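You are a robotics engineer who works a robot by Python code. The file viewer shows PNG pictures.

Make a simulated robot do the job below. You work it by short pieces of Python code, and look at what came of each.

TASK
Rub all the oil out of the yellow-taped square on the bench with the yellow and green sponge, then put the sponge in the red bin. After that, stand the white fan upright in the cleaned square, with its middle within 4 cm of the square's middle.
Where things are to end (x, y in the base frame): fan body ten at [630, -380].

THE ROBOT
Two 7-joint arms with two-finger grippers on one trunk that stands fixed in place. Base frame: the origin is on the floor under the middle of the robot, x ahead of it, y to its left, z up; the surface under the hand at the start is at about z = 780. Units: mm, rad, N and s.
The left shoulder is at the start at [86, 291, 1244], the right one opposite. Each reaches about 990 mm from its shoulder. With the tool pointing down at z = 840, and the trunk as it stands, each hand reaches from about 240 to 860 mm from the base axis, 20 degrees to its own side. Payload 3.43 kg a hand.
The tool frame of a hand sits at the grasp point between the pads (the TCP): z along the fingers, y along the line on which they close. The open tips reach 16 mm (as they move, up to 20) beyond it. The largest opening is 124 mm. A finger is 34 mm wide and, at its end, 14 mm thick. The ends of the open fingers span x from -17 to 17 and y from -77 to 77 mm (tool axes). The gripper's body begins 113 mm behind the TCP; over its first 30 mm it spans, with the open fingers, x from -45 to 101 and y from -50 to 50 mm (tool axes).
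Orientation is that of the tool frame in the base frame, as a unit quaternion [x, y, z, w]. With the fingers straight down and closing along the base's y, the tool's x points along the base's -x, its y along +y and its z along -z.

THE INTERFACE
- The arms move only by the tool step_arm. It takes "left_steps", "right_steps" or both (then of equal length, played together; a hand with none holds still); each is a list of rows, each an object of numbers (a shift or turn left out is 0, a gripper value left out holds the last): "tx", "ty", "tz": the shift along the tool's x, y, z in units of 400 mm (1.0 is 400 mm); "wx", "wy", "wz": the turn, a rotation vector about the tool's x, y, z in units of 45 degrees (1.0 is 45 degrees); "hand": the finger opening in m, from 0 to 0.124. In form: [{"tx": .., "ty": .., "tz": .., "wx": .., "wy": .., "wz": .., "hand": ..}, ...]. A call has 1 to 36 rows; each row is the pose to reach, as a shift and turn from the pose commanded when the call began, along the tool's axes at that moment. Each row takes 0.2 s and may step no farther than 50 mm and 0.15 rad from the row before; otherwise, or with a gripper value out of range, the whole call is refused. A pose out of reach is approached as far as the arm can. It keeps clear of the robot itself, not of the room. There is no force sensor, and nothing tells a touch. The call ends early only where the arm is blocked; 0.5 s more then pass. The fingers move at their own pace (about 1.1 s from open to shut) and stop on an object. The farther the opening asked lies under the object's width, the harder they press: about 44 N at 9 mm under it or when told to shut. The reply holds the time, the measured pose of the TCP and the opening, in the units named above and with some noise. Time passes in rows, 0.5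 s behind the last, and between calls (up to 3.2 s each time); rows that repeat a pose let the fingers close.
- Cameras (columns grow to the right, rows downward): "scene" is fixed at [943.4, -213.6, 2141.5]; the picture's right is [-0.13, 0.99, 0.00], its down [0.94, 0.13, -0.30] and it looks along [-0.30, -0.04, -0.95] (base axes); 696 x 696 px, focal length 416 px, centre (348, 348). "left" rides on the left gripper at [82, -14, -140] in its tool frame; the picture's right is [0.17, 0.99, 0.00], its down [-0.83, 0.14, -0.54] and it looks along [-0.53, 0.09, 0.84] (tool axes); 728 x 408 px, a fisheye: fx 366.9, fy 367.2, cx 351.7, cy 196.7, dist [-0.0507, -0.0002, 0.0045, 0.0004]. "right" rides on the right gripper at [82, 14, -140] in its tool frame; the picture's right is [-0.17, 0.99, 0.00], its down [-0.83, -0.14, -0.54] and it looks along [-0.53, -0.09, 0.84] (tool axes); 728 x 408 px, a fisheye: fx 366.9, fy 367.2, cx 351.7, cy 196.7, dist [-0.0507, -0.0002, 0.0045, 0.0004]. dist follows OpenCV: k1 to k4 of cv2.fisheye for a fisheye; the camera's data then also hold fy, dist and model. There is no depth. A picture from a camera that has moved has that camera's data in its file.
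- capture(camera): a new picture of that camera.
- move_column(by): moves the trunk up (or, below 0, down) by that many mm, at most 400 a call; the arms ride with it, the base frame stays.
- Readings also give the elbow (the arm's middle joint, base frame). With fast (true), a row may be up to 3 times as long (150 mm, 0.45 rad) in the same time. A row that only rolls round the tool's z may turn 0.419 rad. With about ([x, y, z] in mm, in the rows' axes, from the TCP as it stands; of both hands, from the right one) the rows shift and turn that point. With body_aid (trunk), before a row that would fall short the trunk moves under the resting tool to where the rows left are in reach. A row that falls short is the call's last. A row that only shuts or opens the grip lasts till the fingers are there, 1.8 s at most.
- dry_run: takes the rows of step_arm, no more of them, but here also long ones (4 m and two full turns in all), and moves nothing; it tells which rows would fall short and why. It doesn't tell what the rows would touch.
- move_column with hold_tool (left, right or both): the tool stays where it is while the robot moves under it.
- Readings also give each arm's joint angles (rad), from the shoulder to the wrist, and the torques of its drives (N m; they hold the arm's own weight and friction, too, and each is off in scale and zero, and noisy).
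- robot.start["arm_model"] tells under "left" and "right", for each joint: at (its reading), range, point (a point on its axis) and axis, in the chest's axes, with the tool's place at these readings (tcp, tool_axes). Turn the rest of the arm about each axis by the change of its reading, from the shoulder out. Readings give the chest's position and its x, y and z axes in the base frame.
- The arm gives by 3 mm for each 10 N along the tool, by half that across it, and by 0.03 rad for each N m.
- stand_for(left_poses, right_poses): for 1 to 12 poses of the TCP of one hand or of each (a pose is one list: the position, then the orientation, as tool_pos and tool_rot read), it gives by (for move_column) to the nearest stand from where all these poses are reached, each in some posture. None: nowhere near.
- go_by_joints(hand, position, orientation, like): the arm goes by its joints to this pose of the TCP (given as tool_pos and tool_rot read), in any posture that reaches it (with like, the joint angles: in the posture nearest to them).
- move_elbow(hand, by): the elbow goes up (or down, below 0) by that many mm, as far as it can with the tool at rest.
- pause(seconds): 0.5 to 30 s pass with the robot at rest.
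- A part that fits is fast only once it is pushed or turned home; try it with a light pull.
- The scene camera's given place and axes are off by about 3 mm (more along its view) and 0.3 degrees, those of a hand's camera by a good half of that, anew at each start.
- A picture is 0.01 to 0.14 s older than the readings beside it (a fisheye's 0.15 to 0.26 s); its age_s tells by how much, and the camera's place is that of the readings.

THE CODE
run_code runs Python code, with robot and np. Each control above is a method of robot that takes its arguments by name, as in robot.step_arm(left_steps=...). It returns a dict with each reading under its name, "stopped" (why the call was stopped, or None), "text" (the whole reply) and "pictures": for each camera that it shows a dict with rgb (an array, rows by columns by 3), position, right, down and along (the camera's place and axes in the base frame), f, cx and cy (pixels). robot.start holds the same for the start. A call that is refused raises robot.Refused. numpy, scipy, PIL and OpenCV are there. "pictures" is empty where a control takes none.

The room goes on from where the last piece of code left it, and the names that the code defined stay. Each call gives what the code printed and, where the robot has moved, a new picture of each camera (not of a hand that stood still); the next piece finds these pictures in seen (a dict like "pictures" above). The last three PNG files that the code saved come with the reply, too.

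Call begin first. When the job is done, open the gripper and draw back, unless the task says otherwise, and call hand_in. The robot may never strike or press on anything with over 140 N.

Request:
begin()

```text
The code runs in /workdir/runs/start0.
clock: 0.0
left_tool_pos: [515.8, 401.1, 1137.3]
left_tool_rot: [0.0, 1.0, 0.0, 0.0]
left_width: 123.9
left_joint angles: [0.014, 2.41, 0.67, 1.887, -1.276, 0.646, 2.48]
left_joint torques: [17.18, 7.2, 6.58, -6.16, -0.25, 0.26, 0.05]
left_elbow: [255.6, 533.2, 1491.1]
right_tool_pos: [459.8, -486.1, 1185.6]
right_tool_rot: [0.0, 1.0, 0.0, -0.001]
right_width: 124.0
right_joint angles: [0.344, 2.381, 0.339, 1.902, -1.306, 0.756, 2.232]
right_joint torques: [19.01, 12.97, 8.91, -4.05, 0.02, 0.01, -0.02]
right_elbow: [170.4, -547.7, 1517.3]
trunk travel left (down, up): [-400.0, 191.0]
chest position: [69.6, 0.3, 1254.8]
chest axes: [[0.8586, 0.0, -0.5127], [0.0, 1.0, 0.0], [0.5127, 0.0, 0.8586]]
at 0 s; pictures: scene, right, left
```

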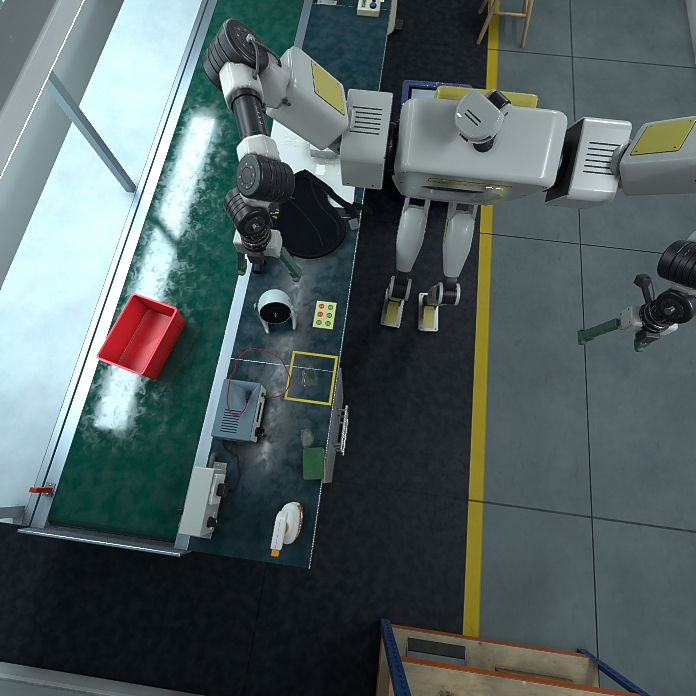

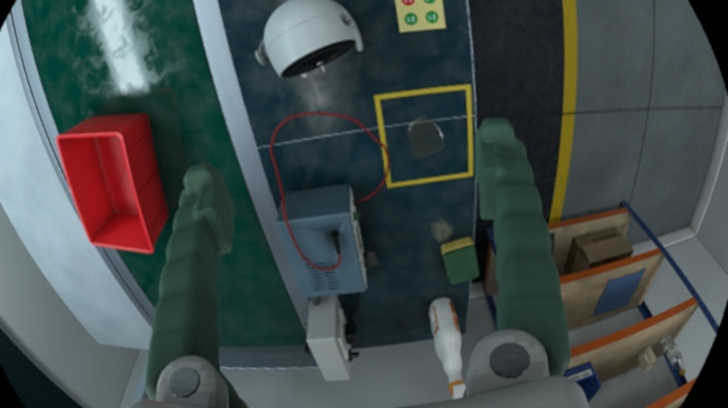

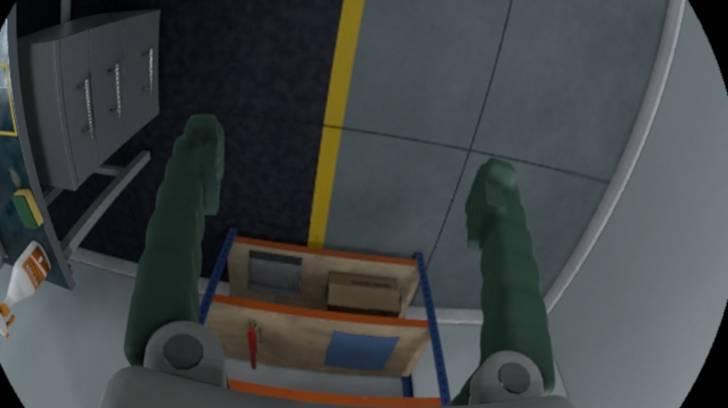

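```python
import numpy as np, cv2
from PIL import Image
print(robot.start.keys())
for k,v in robot.start['pictures'].items():
    print(k,{a:(b if a!='rgb' else b.shape) for a,b in v.items()})
print(robot.start['arm_model'])
print(robot.start['text'])
def crop(pic,box,s,name):
    im=Image.fromarray(pic['rgb'] if isinstance(pic,dict) else pic).crop(box)
    im=im.resize((int(im.width*s),int(im.height*s)),Image.BICUBIC); im.save(name)
P=robot.start['pictures']
crop(P['scene'],(190,240,380,580),4,'a.png')
crop(P['right'],(230,0,520,408),3,'b.png')
crop(P['scene'],(80,150,380,420),4,'c.png')
```

```text
dict_keys(['stopped', 'text', 'clock', 'left_tool_pos', 'left_tool_rot', 'left_width', 'left_joint angles', 'left_joint torques', 'left_elbow', 'right_tool_pos', 'right_tool_rot', 'right_width', 'right_joint angles', 'right_joint torques', 'right_elbow', 'trunk travel left (down, up)', 'chest position', 'chest axes', 'pictures', 'arm_model'])
scene {'position': array([ 943.4, -213.6, 2141.5]), 'right': array([-0.1338,  0.991 ,  0.    ]), 'down': array([ 0.9447,  0.1275, -0.3022]), 'along': array([-0.2995, -0.0404, -0.9533]), 'f': 416.2, 'cx': 348.0, 'cy': 348.0, 'age_s': 0.074, 'rgb': (696, 696, 3)}
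right {'position': array([ 375.4, -472.1, 1324.8]), 'right': array([ 1.655e-01,  9.862e-01, -1.000e-04]), 'down': array([ 0.8301, -0.1392,  0.5399]), 'along': array([ 0.5325, -0.0894, -0.8418]), 'f': 366.9, 'cx': 351.7, 'cy': 196.7, 'fy': 367.2, 'dist': array([-0.0507, -0.0002,  0.0045,  0.0004]), 'model': 'fisheye', 'age_s': 0.238, 'rgb': (408, 728, 3)}
left {'position': array([ 433. ,  387.2, 1277.1]), 'right': array([-1.645e-01,  9.864e-01,  2.000e-04]), 'down': array([0.8303, 0.1384, 0.54  ]), 'along': array([ 0.5326,  0.089 , -0.8417]), 'f': 366.9, 'cx': 351.7, 'cy': 196.7, 'fy': 367.2, 'dist': array([-0.0507, -0.0002,  0.0045,  0.0004]), 'model': 'fisheye', 'age_s': 0.206, 'rgb': (408, 728, 3)}
{'left': {'at': [0.01361, 2.40995, 0.67003, 1.88705, -1.27584, 0.64542, 2.47924], 'range': [[-1.15192, 2.96706], [-0.40143, 2.56563], [-2.56563, 2.56563], [0.03491, 2.51327], [-1.46608, 1.46608], [-2.00713, 2.00713], [-3.00197, 3.00197]], 'point': [[20.0, 216.0, 0.0], [20.0, 291.0, 0.0], [18.8, 368.1, 85.9], [41.1, 533.2, 300.0], [252.7, 371.1, 374.5], [318.3, 400.8, 339.0], [346.5, 400.8, 291.7]], 'axis': [[0.0, -1.0, 0.0], [0.9999, 0.0, 0.0136], [0.0101, -0.6681, -0.744], [0.6281, 0.5832, -0.5151], [-0.2324, -0.4912, -0.8395], [-0.528, 0.7885, -0.3153], [-0.5127, 0.0, 0.8586]], 'slides': [False, False, False, False, False, False, False], 'tcp': [443.9, 400.8, 128.6], 'tool_axes': [[-0.8586, 0.0, -0.5127], [0.0, 1.0, 0.0], [0.5127, 0.0, -0.8586]]}, 'right': {'at': [0.344, 2.38045, 0.3379, 1.90171, -1.30516, 0.75538, 2.2328], 'range': [[-1.15192, 2.96706], [-0.40143, 2.56563], [-2.56563, 2.56563], [0.03491, 2.51327], [-1.46608, 1.46608], [-2.00713, 2.00713], [-3.00197, 3.00197]], 'point': [[20.0, -216.1, 0.0], [20.0, -291.0, 0.0], [-8.2, -370.6, 78.7], [-47.9, -548.7, 279.4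], [185.8, -443.1, 383.5], [244.8, -486.5, 350.7], [273.0, -486.5, 303.5]], 'axis': [[0.0, -1.0, 0.0], [-0.9414, 0.0, -0.3373], [-0.2442, -0.6897, 0.6816], [-0.5316, 0.6831, 0.5008], [0.0325, -0.5743, 0.818], [0.6771, 0.6146, 0.4046], [0.5129, 0.0002, -0.8585]], 'slides': [False, False, False, False, False, False, False], 'tcp': [370.5, -486.5, 140.4], 'tool_axes': [[-0.8585, 0.0, -0.5129], [-0.0001, 1.0, 0.0001], [0.5129, 0.0002, -0.8585]]}}
clock: 0.0
left_tool_pos: [515.8, 401.1, 1137.3]
left_tool_rot: [0.0, 1.0, 0.0, 0.0]
left_width: 123.9
left_joint angles: [0.014, 2.41, 0.67, 1.887, -1.276, 0.646, 2.48]
left_joint torques: [17.18, 7.2, 6.58, -6.16, -0.25, 0.26, 0.05]
left_elbow: [255.6, 533.2, 1491.1]
right_tool_pos: [459.8, -486.1, 1185.6]
right_tool_rot: [0.0, 1.0, 0.0, -0.001]
right_width: 124.0
right_joint angles: [0.344, 2.381, 0.339, 1.902, -1.306, 0.756, 2.232]
right_joint torques: [19.01, 12.97, 8.91, -4.05, 0.02, 0.01, -0.02]
right_elbow: [170.4, -547.7, 1517.3]
trunk travel left (down, up): [-400.0, 191.0]
chest position: [69.6, 0.3, 1254.8]
chest axes: [[0.8586, 0.0, -0.5127], [0.0, 1.0, 0.0], [0.5127, 0.0, 0.8586]]
at 0 s; pictures: a.png, b.png, c.png
```

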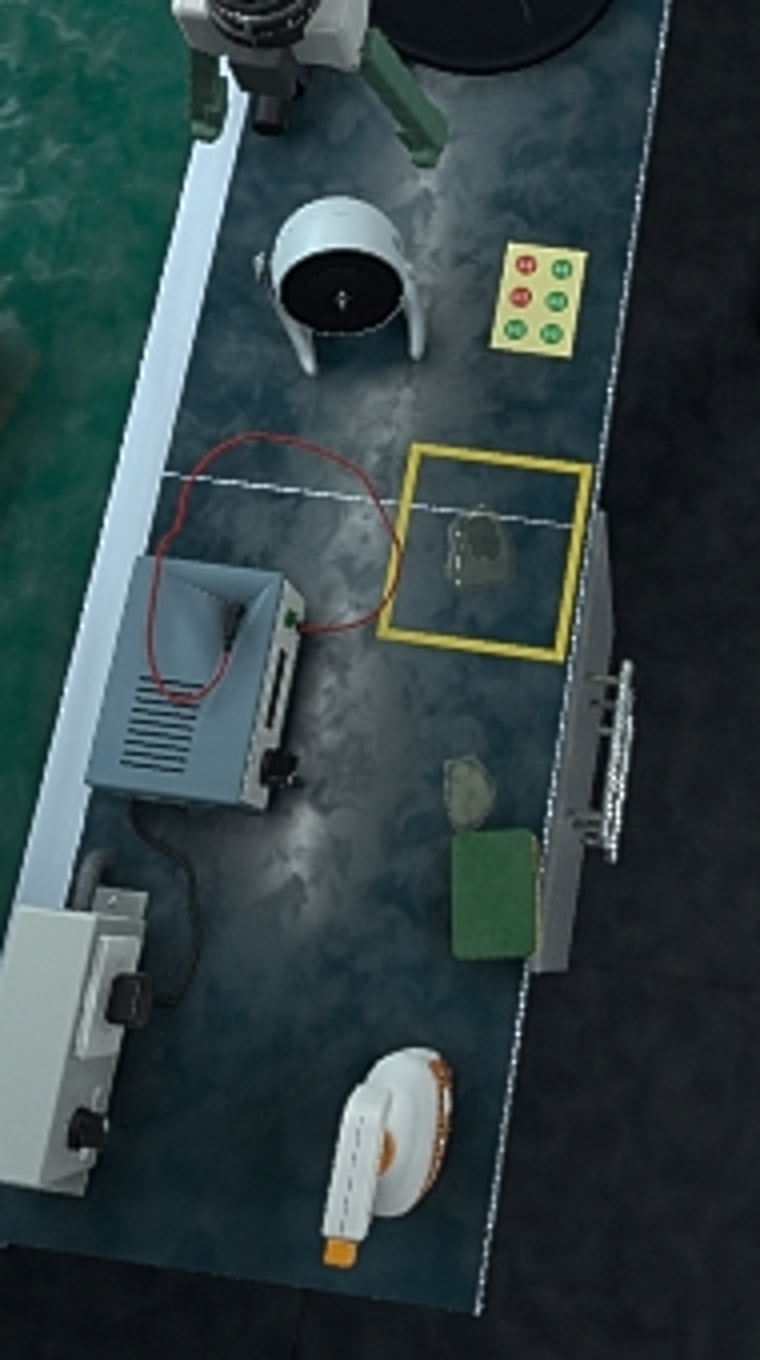

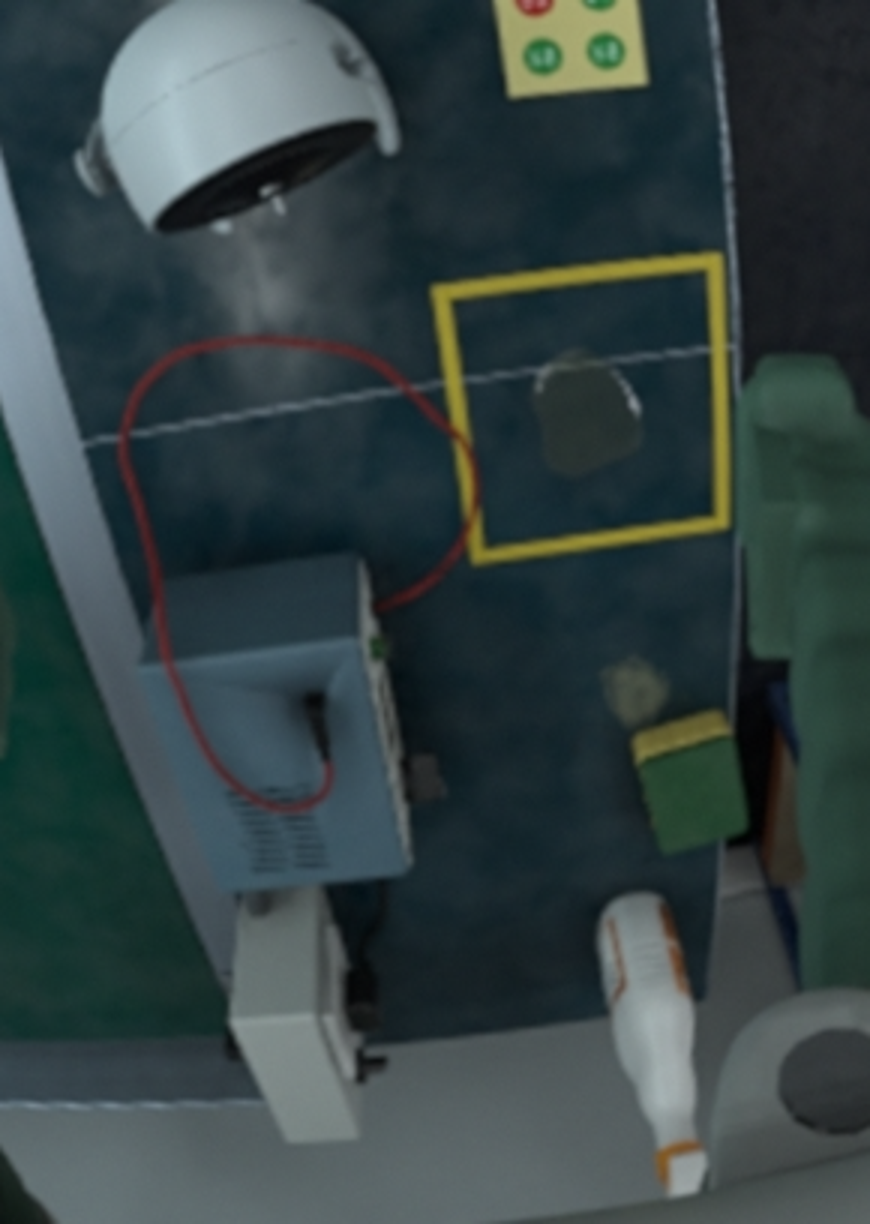

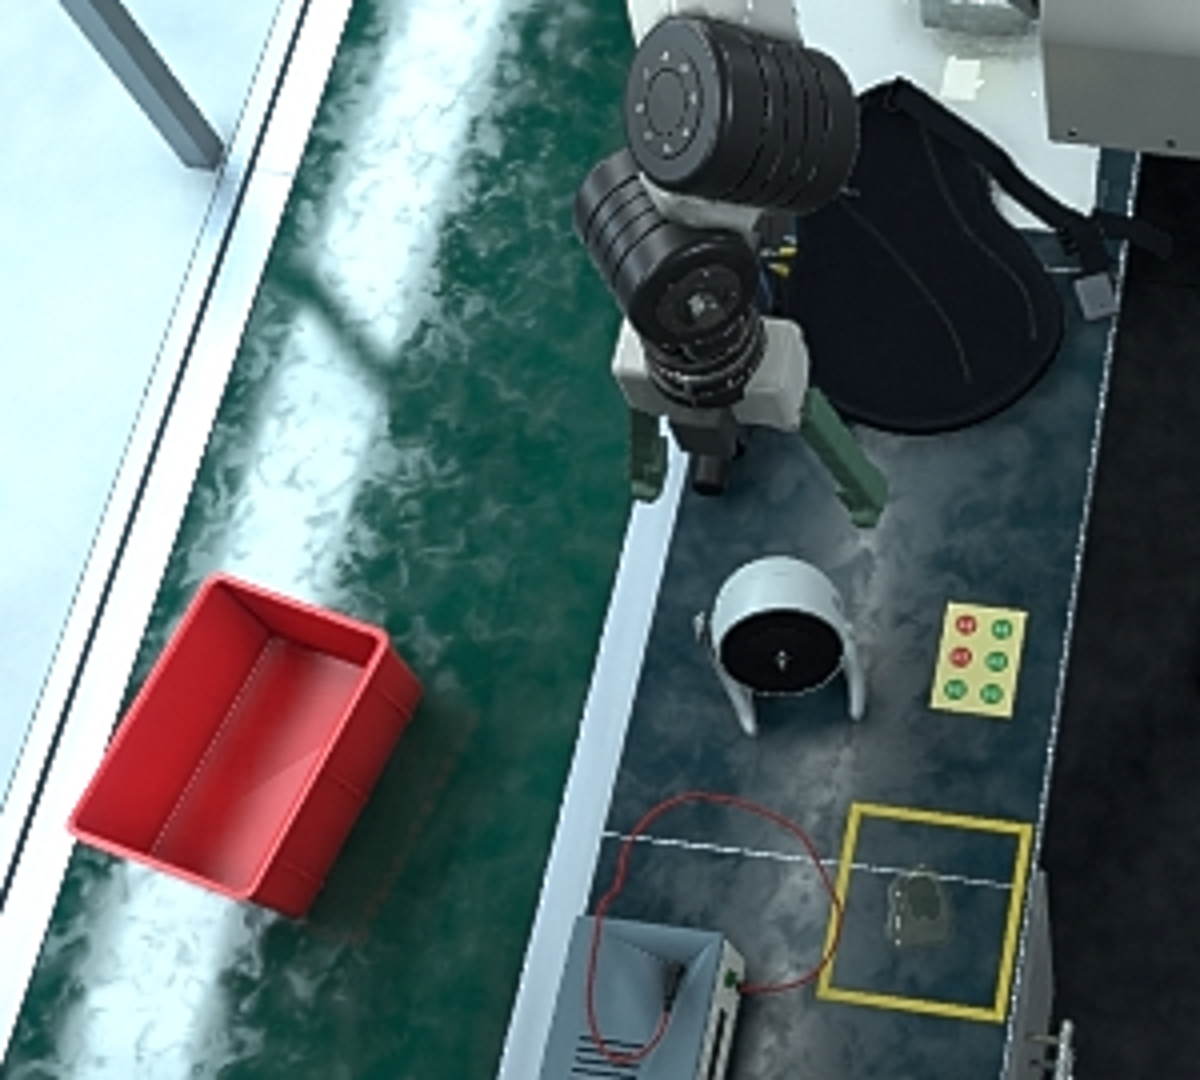

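```python
from scipy.spatial.transform import Rotation as Rot
def ray(pic,u,v):
    x=(u-pic['cx'])/pic['f']; y=(v-pic['cy'])/pic.get('fy',pic['f'])
    if pic.get('model')=='fisheye':
        k=pic['dist']; td=np.hypot(x,y); t=td
        for _ in range(20):
            t=t-(t*(1+k[0]*t**2+k[1]*t**4+k[2]*t**6+k[3]*t**8)-td)/(1+3*k[0]*t**2+5*k[1]*t**4+7*k[2]*t**6+9*k[3]*t**8)
        s=np.sin(t)/max(td,1e-9); d=np.array([x*s,y*s,np.cos(t)])
    else: d=np.array([x,y,1.]); 
    d=d[0]*pic['right']+d[1]*pic['down']+d[2]*pic['along']
    return np.array(pic['position'],float),d/np.linalg.norm(d)
def proj(pic,p):
    p=np.atleast_2d(np.array(p,float))-pic['position']
    x=p@pic['right'];y=p@pic['down'];z=p@pic['along']
    if pic.get('model')=='fisheye':
        k=pic['dist']; r=np.hypot(x,y); t=np.arctan2(r,z); td=t*(1+k[0]*t**2+k[1]*t**4+k[2]*t**6+k[3]*t**8)
        s=td/np.maximum(r,1e-9)
        return np.stack([pic['cx']+pic['f']*x*s,pic['cy']+pic['fy']*y*s],-1).squeeze()
    return np.stack([pic['cx']+pic['f']*x/z,pic['cy']+pic['f']*y/z],-1).squeeze()
def onz(pic,u,v,z):
    o,d=ray(pic,u,v); return o+d*(z-o[2])/d[2]
def tri(*obs):
    A=np.zeros((3,3));b=np.zeros(3);R=[]
    for pic,u,v in obs:
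        o,d=ray(pic,u,v);M=np.eye(3)-np.outer(d,d);A+=M;b+=M@o;R.append((o,M))
    p=np.linalg.solve(A,b)
    return p.round(1),[round(float(np.linalg.norm(M@(p-o))),1) for o,M in R]
S0=P['scene'];R0=P['right'];L0=P['left']
sa=lambda x,y:(S0,190+x/4-.5,240+y/4-.5)
rb=lambda x,y:(R0,230+x/3-.5,y/3-.5)
sc=lambda x,y:(S0,80+x/4-.5,150+y/4-.5)
for n,a,b in [('sq1',(414,444),(432,286)),('sq2',(592,465),(722,254)),('sq3',(562,662),(729,527)),('sq4',(377,638),(475,565)),
  ('card1',(491,348),(508,97)),('card2',(572,357),(650,85)),('oil',(480,550),(587,415)),('oil2',(470,792),(636,692)),
  ('sp1',(453,832),(637,765)),('sp2',(535,829),(733,737)),('sp3',(533,957),(749,830)),('sp4',(453,958),(662,856)),
  ('fanknob',(343,297),(270,193)),('psu1',(138,556),(140,663)),('psu2',(284,574),(358,637)),('psu3',(243,806),(400,875)),('psu4',(87,783),(225,890)),
  ('bottle',(340,1265),(685,1190)),('cab',(303,629),(378,607))]:
    print(n,tri(sa(*a),rb(*b)))
for n,a,b in [('b1',(217,573),(58,137)),('b2',(388,630),(120,132)),('b3',(248,900),(153,252)),('b4',(68,828),(92,243))]:
    print(n,tri(sc(*a),(R0,*b)))
def ortho(pic,x0,x1,y0,y1,z,s=3,grid=50):
    # picture: columns = +y, rows = +x
    ys=np.arange(y0,y1,1/s);xs=np.arange(x0,x1,1/s)
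    Y,X=np.meshgrid(ys,xs)
    uv=proj(pic,np.stack([X.ravel(),Y.ravel(),np.full(X.size,z)],-1)).reshape(*X.shape,2).astype(np.float32)
    im=cv2.remap(pic['rgb'],uv[...,0],uv[...,1],cv2.INTER_CUBIC)
    im=np.ascontiguousarray(im)
    if grid:
        for x in range(int(np.ceil(x0/grid)*grid),int(x1),grid):
            r=int((x-x0)*s); cv2.line(im,(0,r),(12,r),(255,255,0),1); cv2.putText(im,str(x),(14,r+4),0,0.45,(255,255,0),1)
            for y in range(int(np.ceil(y0/grid)*grid),int(y1),grid):
                cv2.drawMarker(im,(int((y-y0)*s),r),(255,0,255),cv2.MARKER_CROSS,7,1)
        for y in range(int(np.ceil(y0/grid)*grid),int(y1),grid):
            c=int((y-y0)*s); cv2.line(im,(c,0),(c,12),(255,255,0),1); cv2.putText(im,str(y),(c-20,26),0,0.45,(255,255,0),1)
    return im
def sv(im,n): Image.fromarray(im).save(n)
sv(ortho(S0,250,1100,-1150,-250,780,1.3),'a.png')
sv(ortho(R0,250,1100,-1150,-250,780,1.3),'b.png')
```

```text
sq1 (array([ 546. , -462.8,  763.8]), [3.3, 3.3])
sq2 (array([ 545.7, -305.6,  768.5]), [2.1, 2.1])
sq3 (array([ 717.3, -306. ,  768.3]), [1.7, 1.7])
sq4 (array([ 718. , -462.3,  769.6]), [2.5, 2.5])
card1 (array([ 449.4, -410.1,  762.9]), [2.6, 2.6])
card2 (array([ 449.7, -337. ,  766.9]), [2.0, 2.0])
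oil (array([ 632. , -389. ,  767.8]), [1.8, 1.8])
oil2 (array([ 832.4, -366.3,  768.4]), [3.7, 3.7])
sp1 (array([ 867.3, -371.7,  800.4]), [4.4, 4.4])
sp2 (array([ 856.4, -307.1,  800.7]), [3.4, 3.4])
sp3 (array([ 950.6, -291.9,  800.1]), [0.9, 0.9])
sp4 (array([ 960.1, -354.7,  801.1]), [3.1, 3.1])
fanknob (array([ 460.5, -523.5,  873.2]), [3.7, 3.7])
psu1 (array([ 693.1, -645. ,  860.7]), [2.7, 2.7])
psu2 (array([ 693. , -527.3,  863.4]), [2.8, 2.8])
psu3 (array([ 872.6, -527.6,  863.2]), [7.5, 7.5])
psu4 (array([ 871. , -642.8,  863.9]), [2.7, 2.7])
bottle (array([1147.3, -368. ,  984.4]), [4.7, 4.7])
cab (array([ 722.5, -520.5,  792.9]), [3.4, 3.4])
b1 (array([ 451. , -997.7,  882.5]), [1.9, 1.9])
b2 (array([ 482. , -844.8,  882.8]), [2.5, 2.5])
b3 (array([ 716.9, -898.5,  878.5]), [4.2, 4.2])
b4 (array([  679.5, -1053.4,   880.7]), [3.1, 3.1])
at 0 s; pictures: a.png, b.png
```

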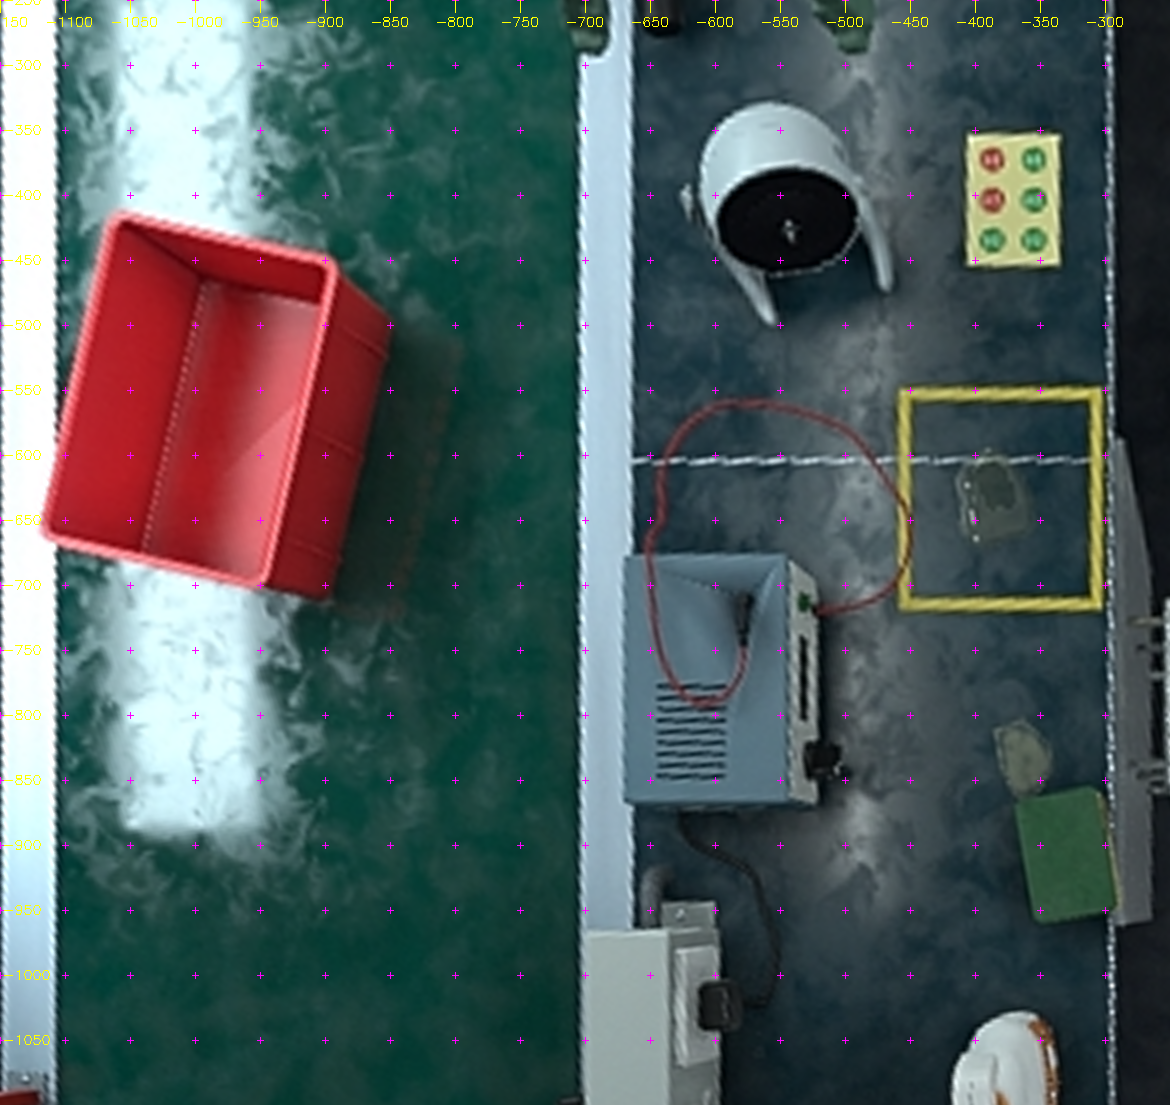

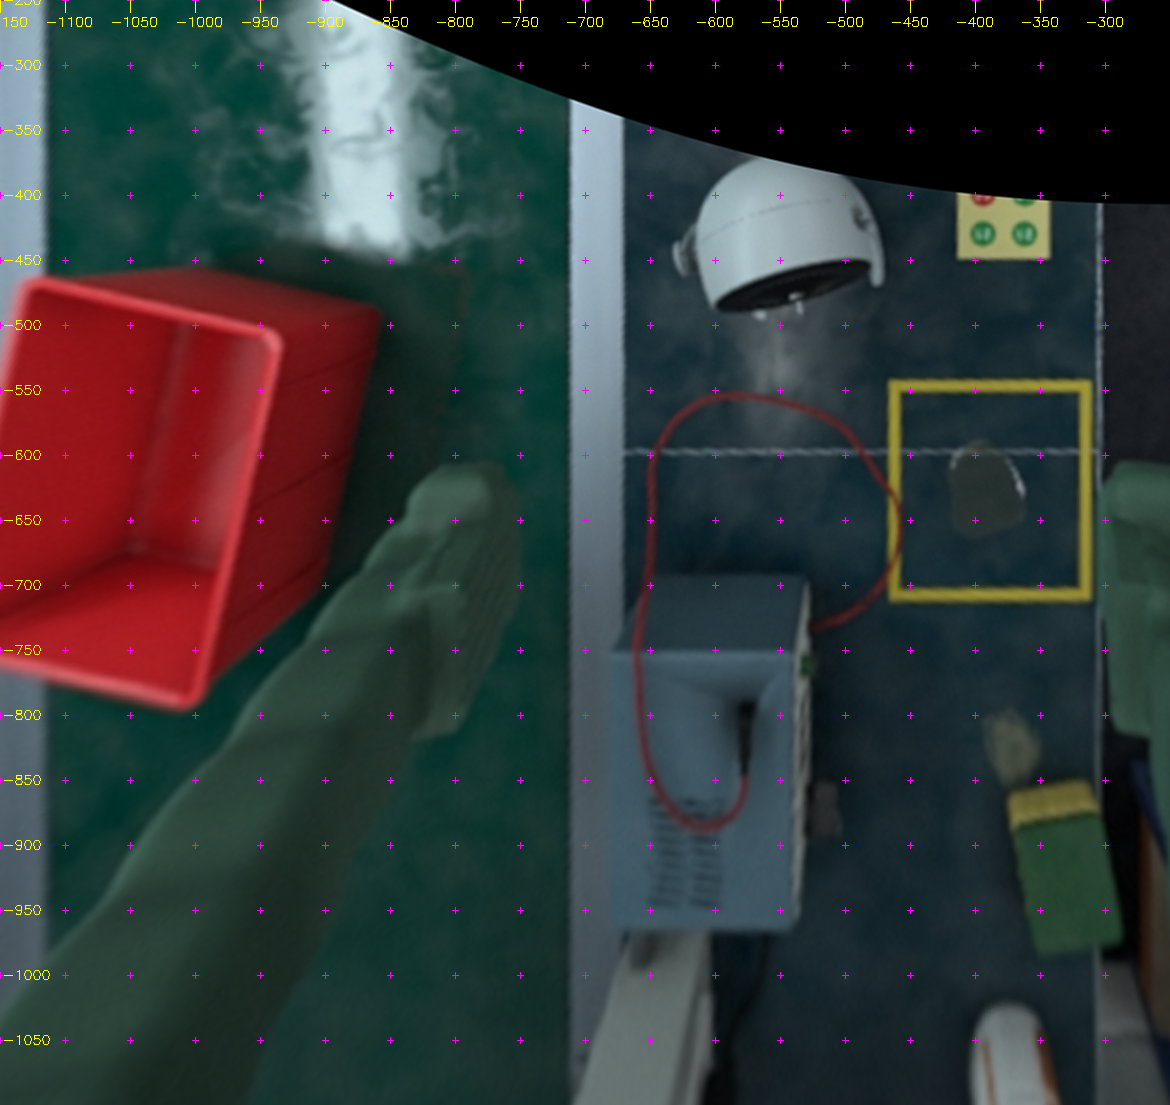

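```python
def Rdown(yaw=0,tilt=0,roll=0):
    # yaw (deg) about base z; tilt (deg): fingers lean forward (toward yaw heading); roll about heading
    R0_=Rot.from_quat([0,1,0,0])
    return Rot.from_euler('z',yaw,degrees=True)*Rot.from_euler('x',roll,degrees=True)*Rot.from_euler('y',-tilt,degrees=True)*R0_
def pose(p,R): return [float(a) for a in p]+[float(a) for a in R.as_quat()]
print(Rdown(0,30).as_matrix().round(2))
tests={'sponge':pose([908,-331,790],Rdown(8)),'sponge t20':pose([908,-331,790],Rdown(8,20)),'sq':pose([630,-384,790],Rdown(0)),'bin':pose([582,-930,830],Rdown(-50)),'binhi':pose([582,-930,950],Rdown(-50)),'bint':pose([570,-930,850],Rdown(-50,20)),'fan':pose([440,-530,860],Rdown(15))}
for k,v in tests.items():
    r=robot.stand_for(right_poses=[v]); print(k,r['text'])
r=robot.stand_for(right_poses=[tests['sponge'],tests['sq'],pose([908,-331,900],Rdown(8)),pose([630,-384,900],Rdown(0))]);print(r)
```

```text
[[-0.87  0.    0.5 ]
 [ 0.    1.    0.  ]
 [-0.5   0.   -0.87]]
sponge by: None
sponge t20 by: -300.0
sq by: 0.0
bin by: None
binhi by: None
bint by: -200.0
fan by: 0.0
{'stopped': None, 'text': 'by: None', 'by': None, 'pictures': {}}
at 0 s; pictures: scene
```

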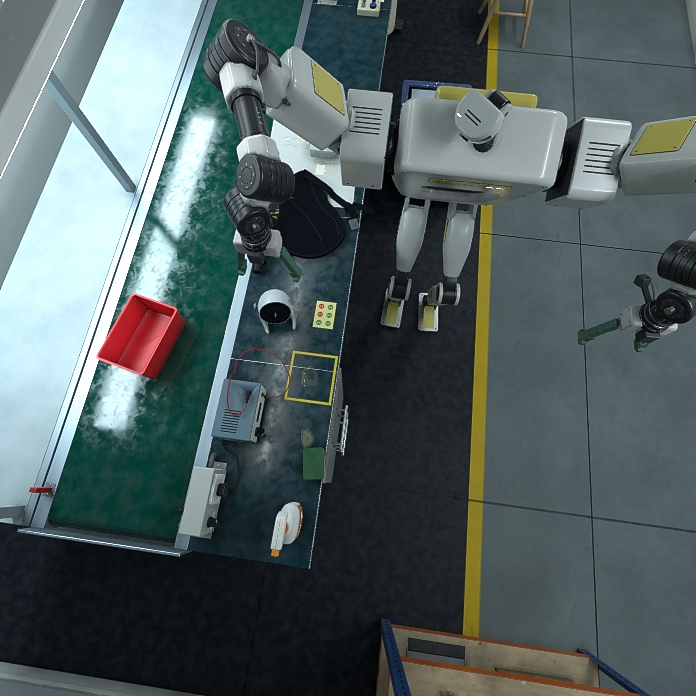

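```python
for t in (10,15,20,25,30,35,40,45,50):
    out=[]
    for p,yw in (([900,-332,795],8),([890,-332,860],8),([630,-384,795],0),([570,-930,830],-50),([570,-930,950],-50)):
        out.append(robot.stand_for(right_poses=[pose(p,Rdown(yw,t))])['by'])
    print(t,out)
```

```text
10 [-400.0, None, 0.0, None, None]
15 [-300.0, -200.0, 0.0, None, None]
20 [-300.0, -300.0, 0.0, -300.0, None]
25 [-300.0, -300.0, 0.0, -300.0, -100.0]
30 [-300.0, -300.0, 0.0, -300.0, -100.0]
35 [-400.0, -300.0, 0.0, -300.0, -100.0]
40 [-300.0, -300.0, 0.0, -300.0, -200.0]
45 [-300.0, -200.0, 0.0, -300.0, -200.0]
50 [-200.0, -200.0, 0.0, -200.0, -200.0]
at 0 s; pictures: scene
```

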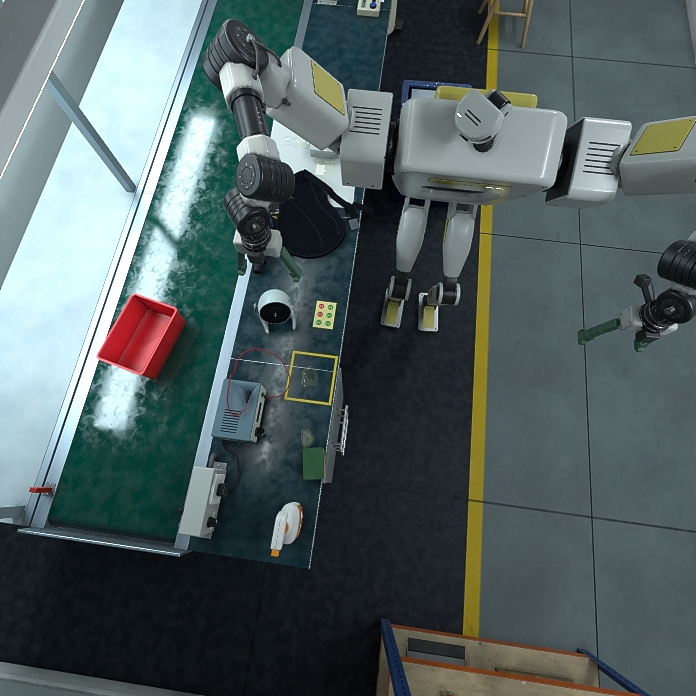

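```python
crop(S0,(200,0,460,300),4,'a.png')
ST={'r':robot.start}
CMD={}
def sync(h='right'):
    r=ST['r']; CMD[h]=(np.array(r[h+'_tool_pos'],float),Rot.from_quat(r[h+'_tool_rot']))
sync('right');sync('left')
def rows_for(way,h='right',step=40,rstep=0.12,start=None):
    # way: list of (p,R,hand or None[, n])
    p0,Ra=start or CMD[h]; rows=[];poses=[];pc,Rc=p0,Ra
    for w in way:
        p,R,hd=w[:3]; p=np.array(p,float); R=Rc if R is None else R
        rv=(R*Rc.inv()).as_rotvec()
        n=max(1,int(np.ceil(np.linalg.norm(p-pc)/step)),int(np.ceil(np.linalg.norm(rv)/rstep)))
        if len(w)>3: n=max(n,w[3])
        for i in range(1,n+1):
            pi=pc+(p-pc)*i/n; Ri=Rot.from_rotvec(rv*i/n)*Rc
            poses.append((pi,Ri,hd))
        pc,Rc=p,R
    return poses
def torows(poses,p0,Ra):
    rows=[]
    for pi,Ri,hd in poses:
        t=Ra.inv().apply(pi-p0)/400; w=(Ra.inv()*Ri).as_rotvec()/(np.pi/4)
        d=dict(tx=t[0],ty=t[1],tz=t[2],wx=w[0],wy=w[1],wz=w[2]); d={k:float(v) for k,v in d.items()}
        if hd is not None: d['hand']=hd/1000
        rows.append(d)
    return rows
def show(r,h='right'):
    p=np.array(r[h+'_tool_pos']);R=Rot.from_quat(r[h+'_tool_rot'])
    print('t',r['clock'],'pos',p,'err',(p-CMD[h][0]).round(1),'rerr',(R*CMD[h][1].inv()).as_rotvec().round(3),'w',r[h+'_width'],'stopped',r['stopped'])
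    print('   q',r[h+'_joint angles'],'tau',r[h+'_joint torques'],'elbow',r[h+'_elbow'],'chest',r['chest position'])
def go(way,h='right',step=40,rstep=0.12,quiet=False,**kw):
    poses=rows_for(way,h,step,rstep)
    for i in range(0,len(poses),36):
        ch=poses[i:i+36]
        r=robot.step_arm(**{h+'_steps':torows(ch,*CMD[h])},**kw); ST['r']=r
        CMD[h]=(ch[-1][0],ch[-1][1])
        if r['stopped'] or 'short' in r['text']:
            print(r['text']); show(r,h); sync(h); return r
    if not quiet: show(r,h)
    return r
def dry(way,h='right',step=40,rstep=0.12):
    poses=rows_for(way,h,step,rstep)
    if len(poses)>36: poses=rows_for(way,h,step*len(poses)/30,rstep*len(poses)/30)
    r=robot.dry_run(**{h+'_steps':torows(poses,*CMD[h])}); print(r['text']); return r
def cap(c='right'):
    return robot.capture(camera=c)['pictures'][c]
dry([([400,-480,1185],Rdown(0,-35),None)])
dry([([460,-400,1185],Rdown(0,-50),None)])
```

```text
right hand would fall short: row 4, 5, 6 (row 4: joint 2, 5 at its end (1 is at the shoulder); short by 8.0 mm and 0.105 rad; the last pose is in reach with the trunk moved by 100.0 mm; with body_aid the robot looks for a place from which the rows are in reach)
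right hand would fall short: row 3, 4, 5, 6, 7, 8 (row 3: joint 2, 5 at its end (1 is at the shoulder); short by 5.0 mm and 0.07 rad; no clear posture reaches the last pose from here; it does with the tool turned by [0.332, 0.0, -0.401] rad about the base axes; with body_aid the robot looks for a place from which the rows are in reach)
at 0 s; pictures: scene, a.png
```

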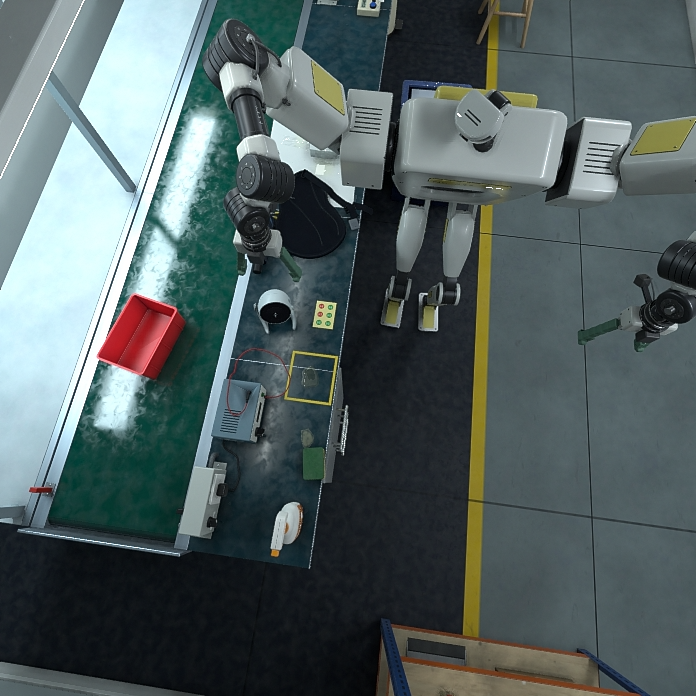

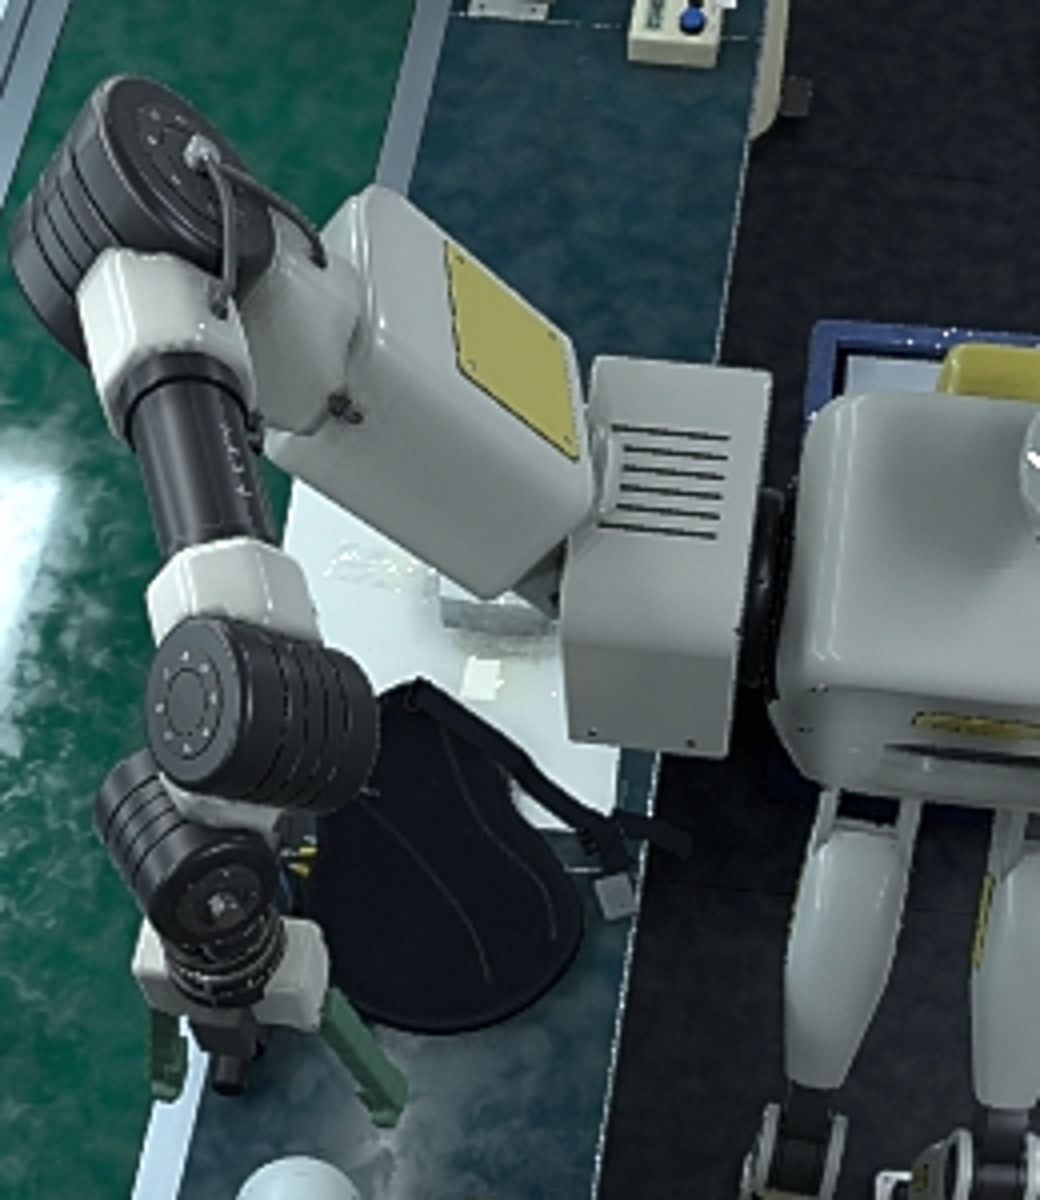

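```python
r=go([([460,-486,1185],Rdown(90),None),([460,-486,1185],Rdown(178),None)])
R1=cap(); sv(cv2.resize(R1['rgb'],None,fx=2,fy=2,interpolation=cv2.INTER_CUBIC),'a.png')
```

```text
t 5.9 pos [ 459.  -485.5 1184.7] err [-1.   0.5 -0.3] rerr [ 0.002 -0.    -0.001] w 124.0 stopped None
   q [0.37, 2.436, 0.253, 1.916, -1.201, 0.784, -0.841] tau [19.18, 13.04, 8.3, -4.18, 0.12, -0.06, -0.02] elbow [164.3, -536.5, 1532.3] chest [69.4, 0.7, 1255.3]
at 6 s; pictures: scene, right, a.png
```

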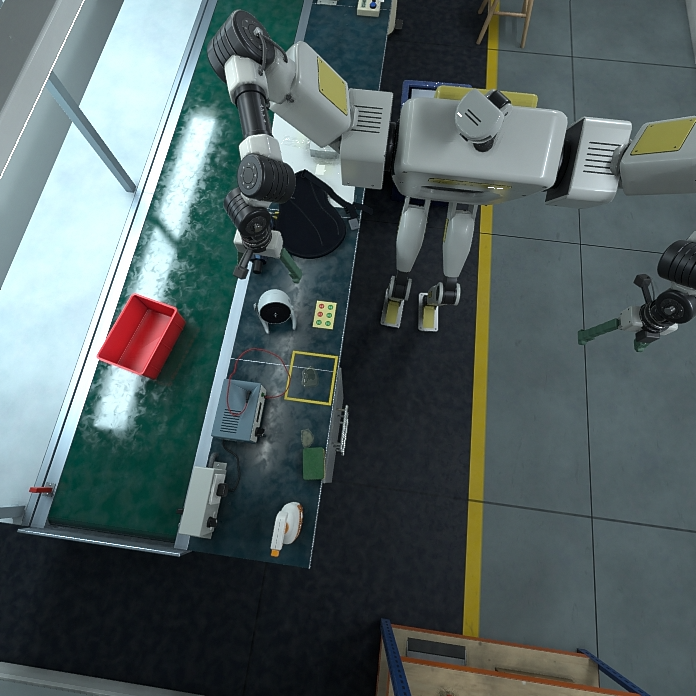

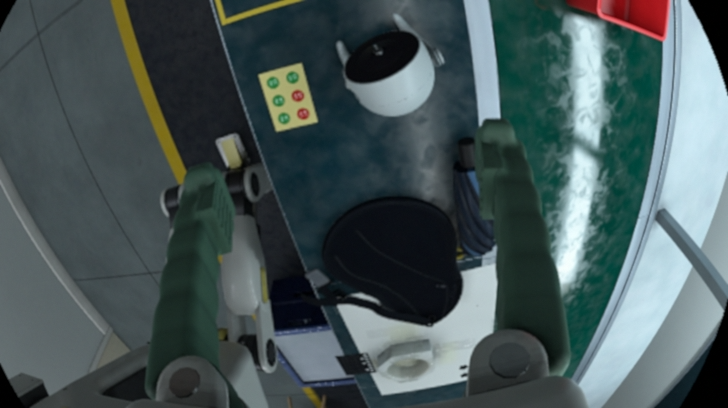

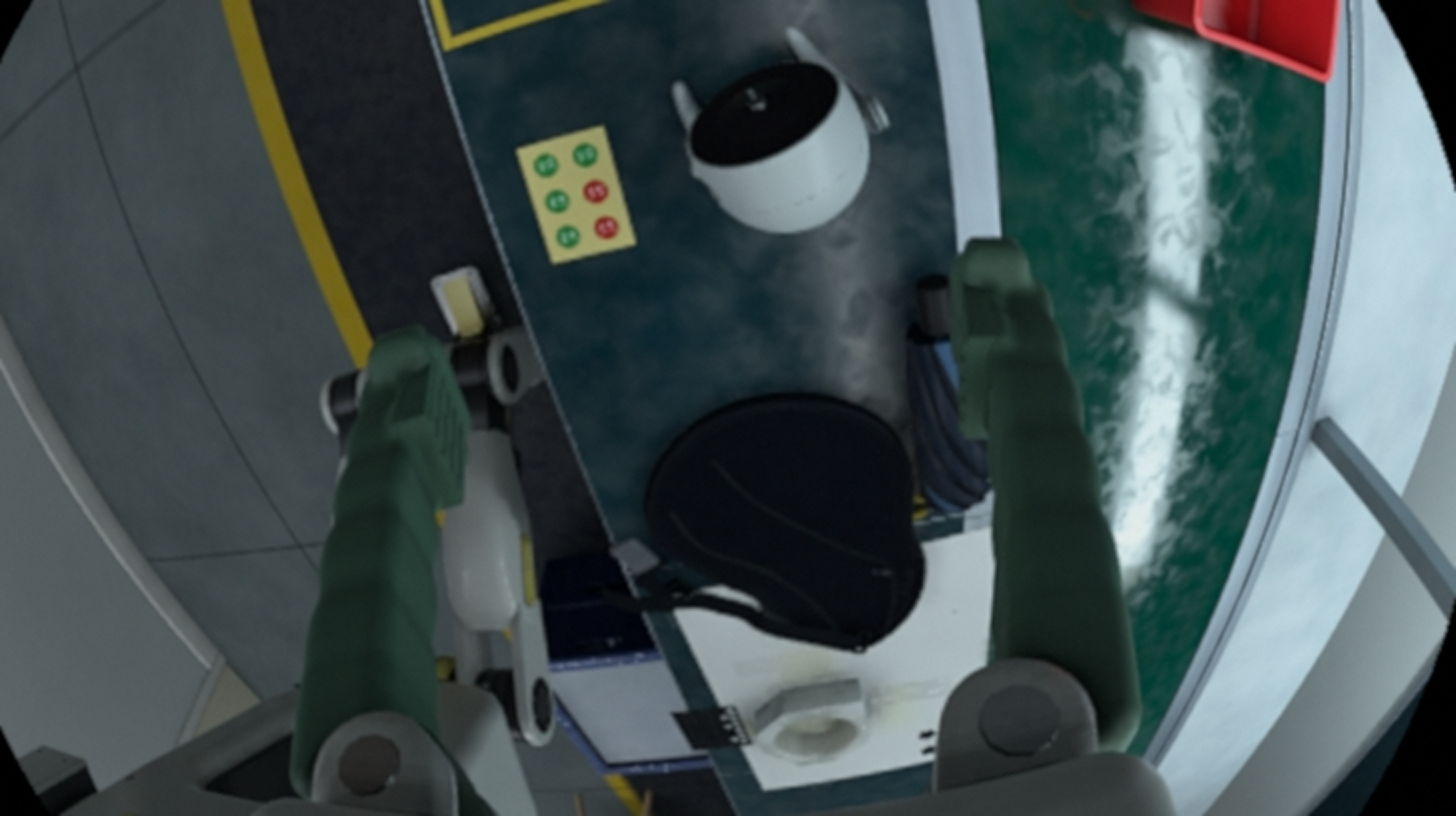

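```python
def up2(p,n,s=2): sv(cv2.resize(p['rgb'],None,fx=s,fy=s,interpolation=cv2.INTER_CUBIC),n)
r=go([([540,-500,1020],Rdown(178),None)])
R2=cap(); up2(R2,'a.png')
r=go([([440,-600,1020],Rdown(100),None)])
R3=cap(); up2(R3,'b.png')
r=go([([360,-540,1020],Rdown(15),None)])
R4=cap(); up2(R4,'c.png')
```

```text
t 7.4 pos [ 539.2 -499.6 1018.6] err [-0.8  0.4 -1.4] rerr [ 0.     0.002 -0.001] w 124.0 stopped None
   q [-0.084, 2.389, 0.288, 1.787, -0.934, 0.518, -0.764] tau [27.91, 10.64, 8.62, -3.26, 0.11, -0.08, -0.03] elbow [277.2, -545.8, 1458.6] chest [69.7, 0.2, 1255.3]
t 10.4 pos [ 438.5 -599.9 1020.5] err [-1.5  0.1  0.5] rerr [ 0.002 -0.001 -0.003] w 124.0 stopped None
   q [0.276, 2.065, 0.075, 1.878, -1.211, 0.389, 0.291] tau [17.15, 18.62, 11.08, -2.65, -0.08, 0.1, -0.09] elbow [167.8, -629.0, 1417.1] chest [70.0, -0.2, 1256.7]
t 13.6 pos [ 358.8 -540.5 1018.9] err [-1.2 -0.5 -1.1] rerr [-0.003 -0.004 -0.001] w 124.0 stopped None
   q [0.628, 2.04, -0.147, 2.251, -1.23, 0.326, 1.991] tau [11.57, 17.33, 9.84, -2.16, 0.12, -0.15, -0.14] elbow [100.9, -636.2, 1417.9] chest [68.7, 1.2, 1254.6]
at 14 s; pictures: scene, right, a.png, b.png, c.png
```

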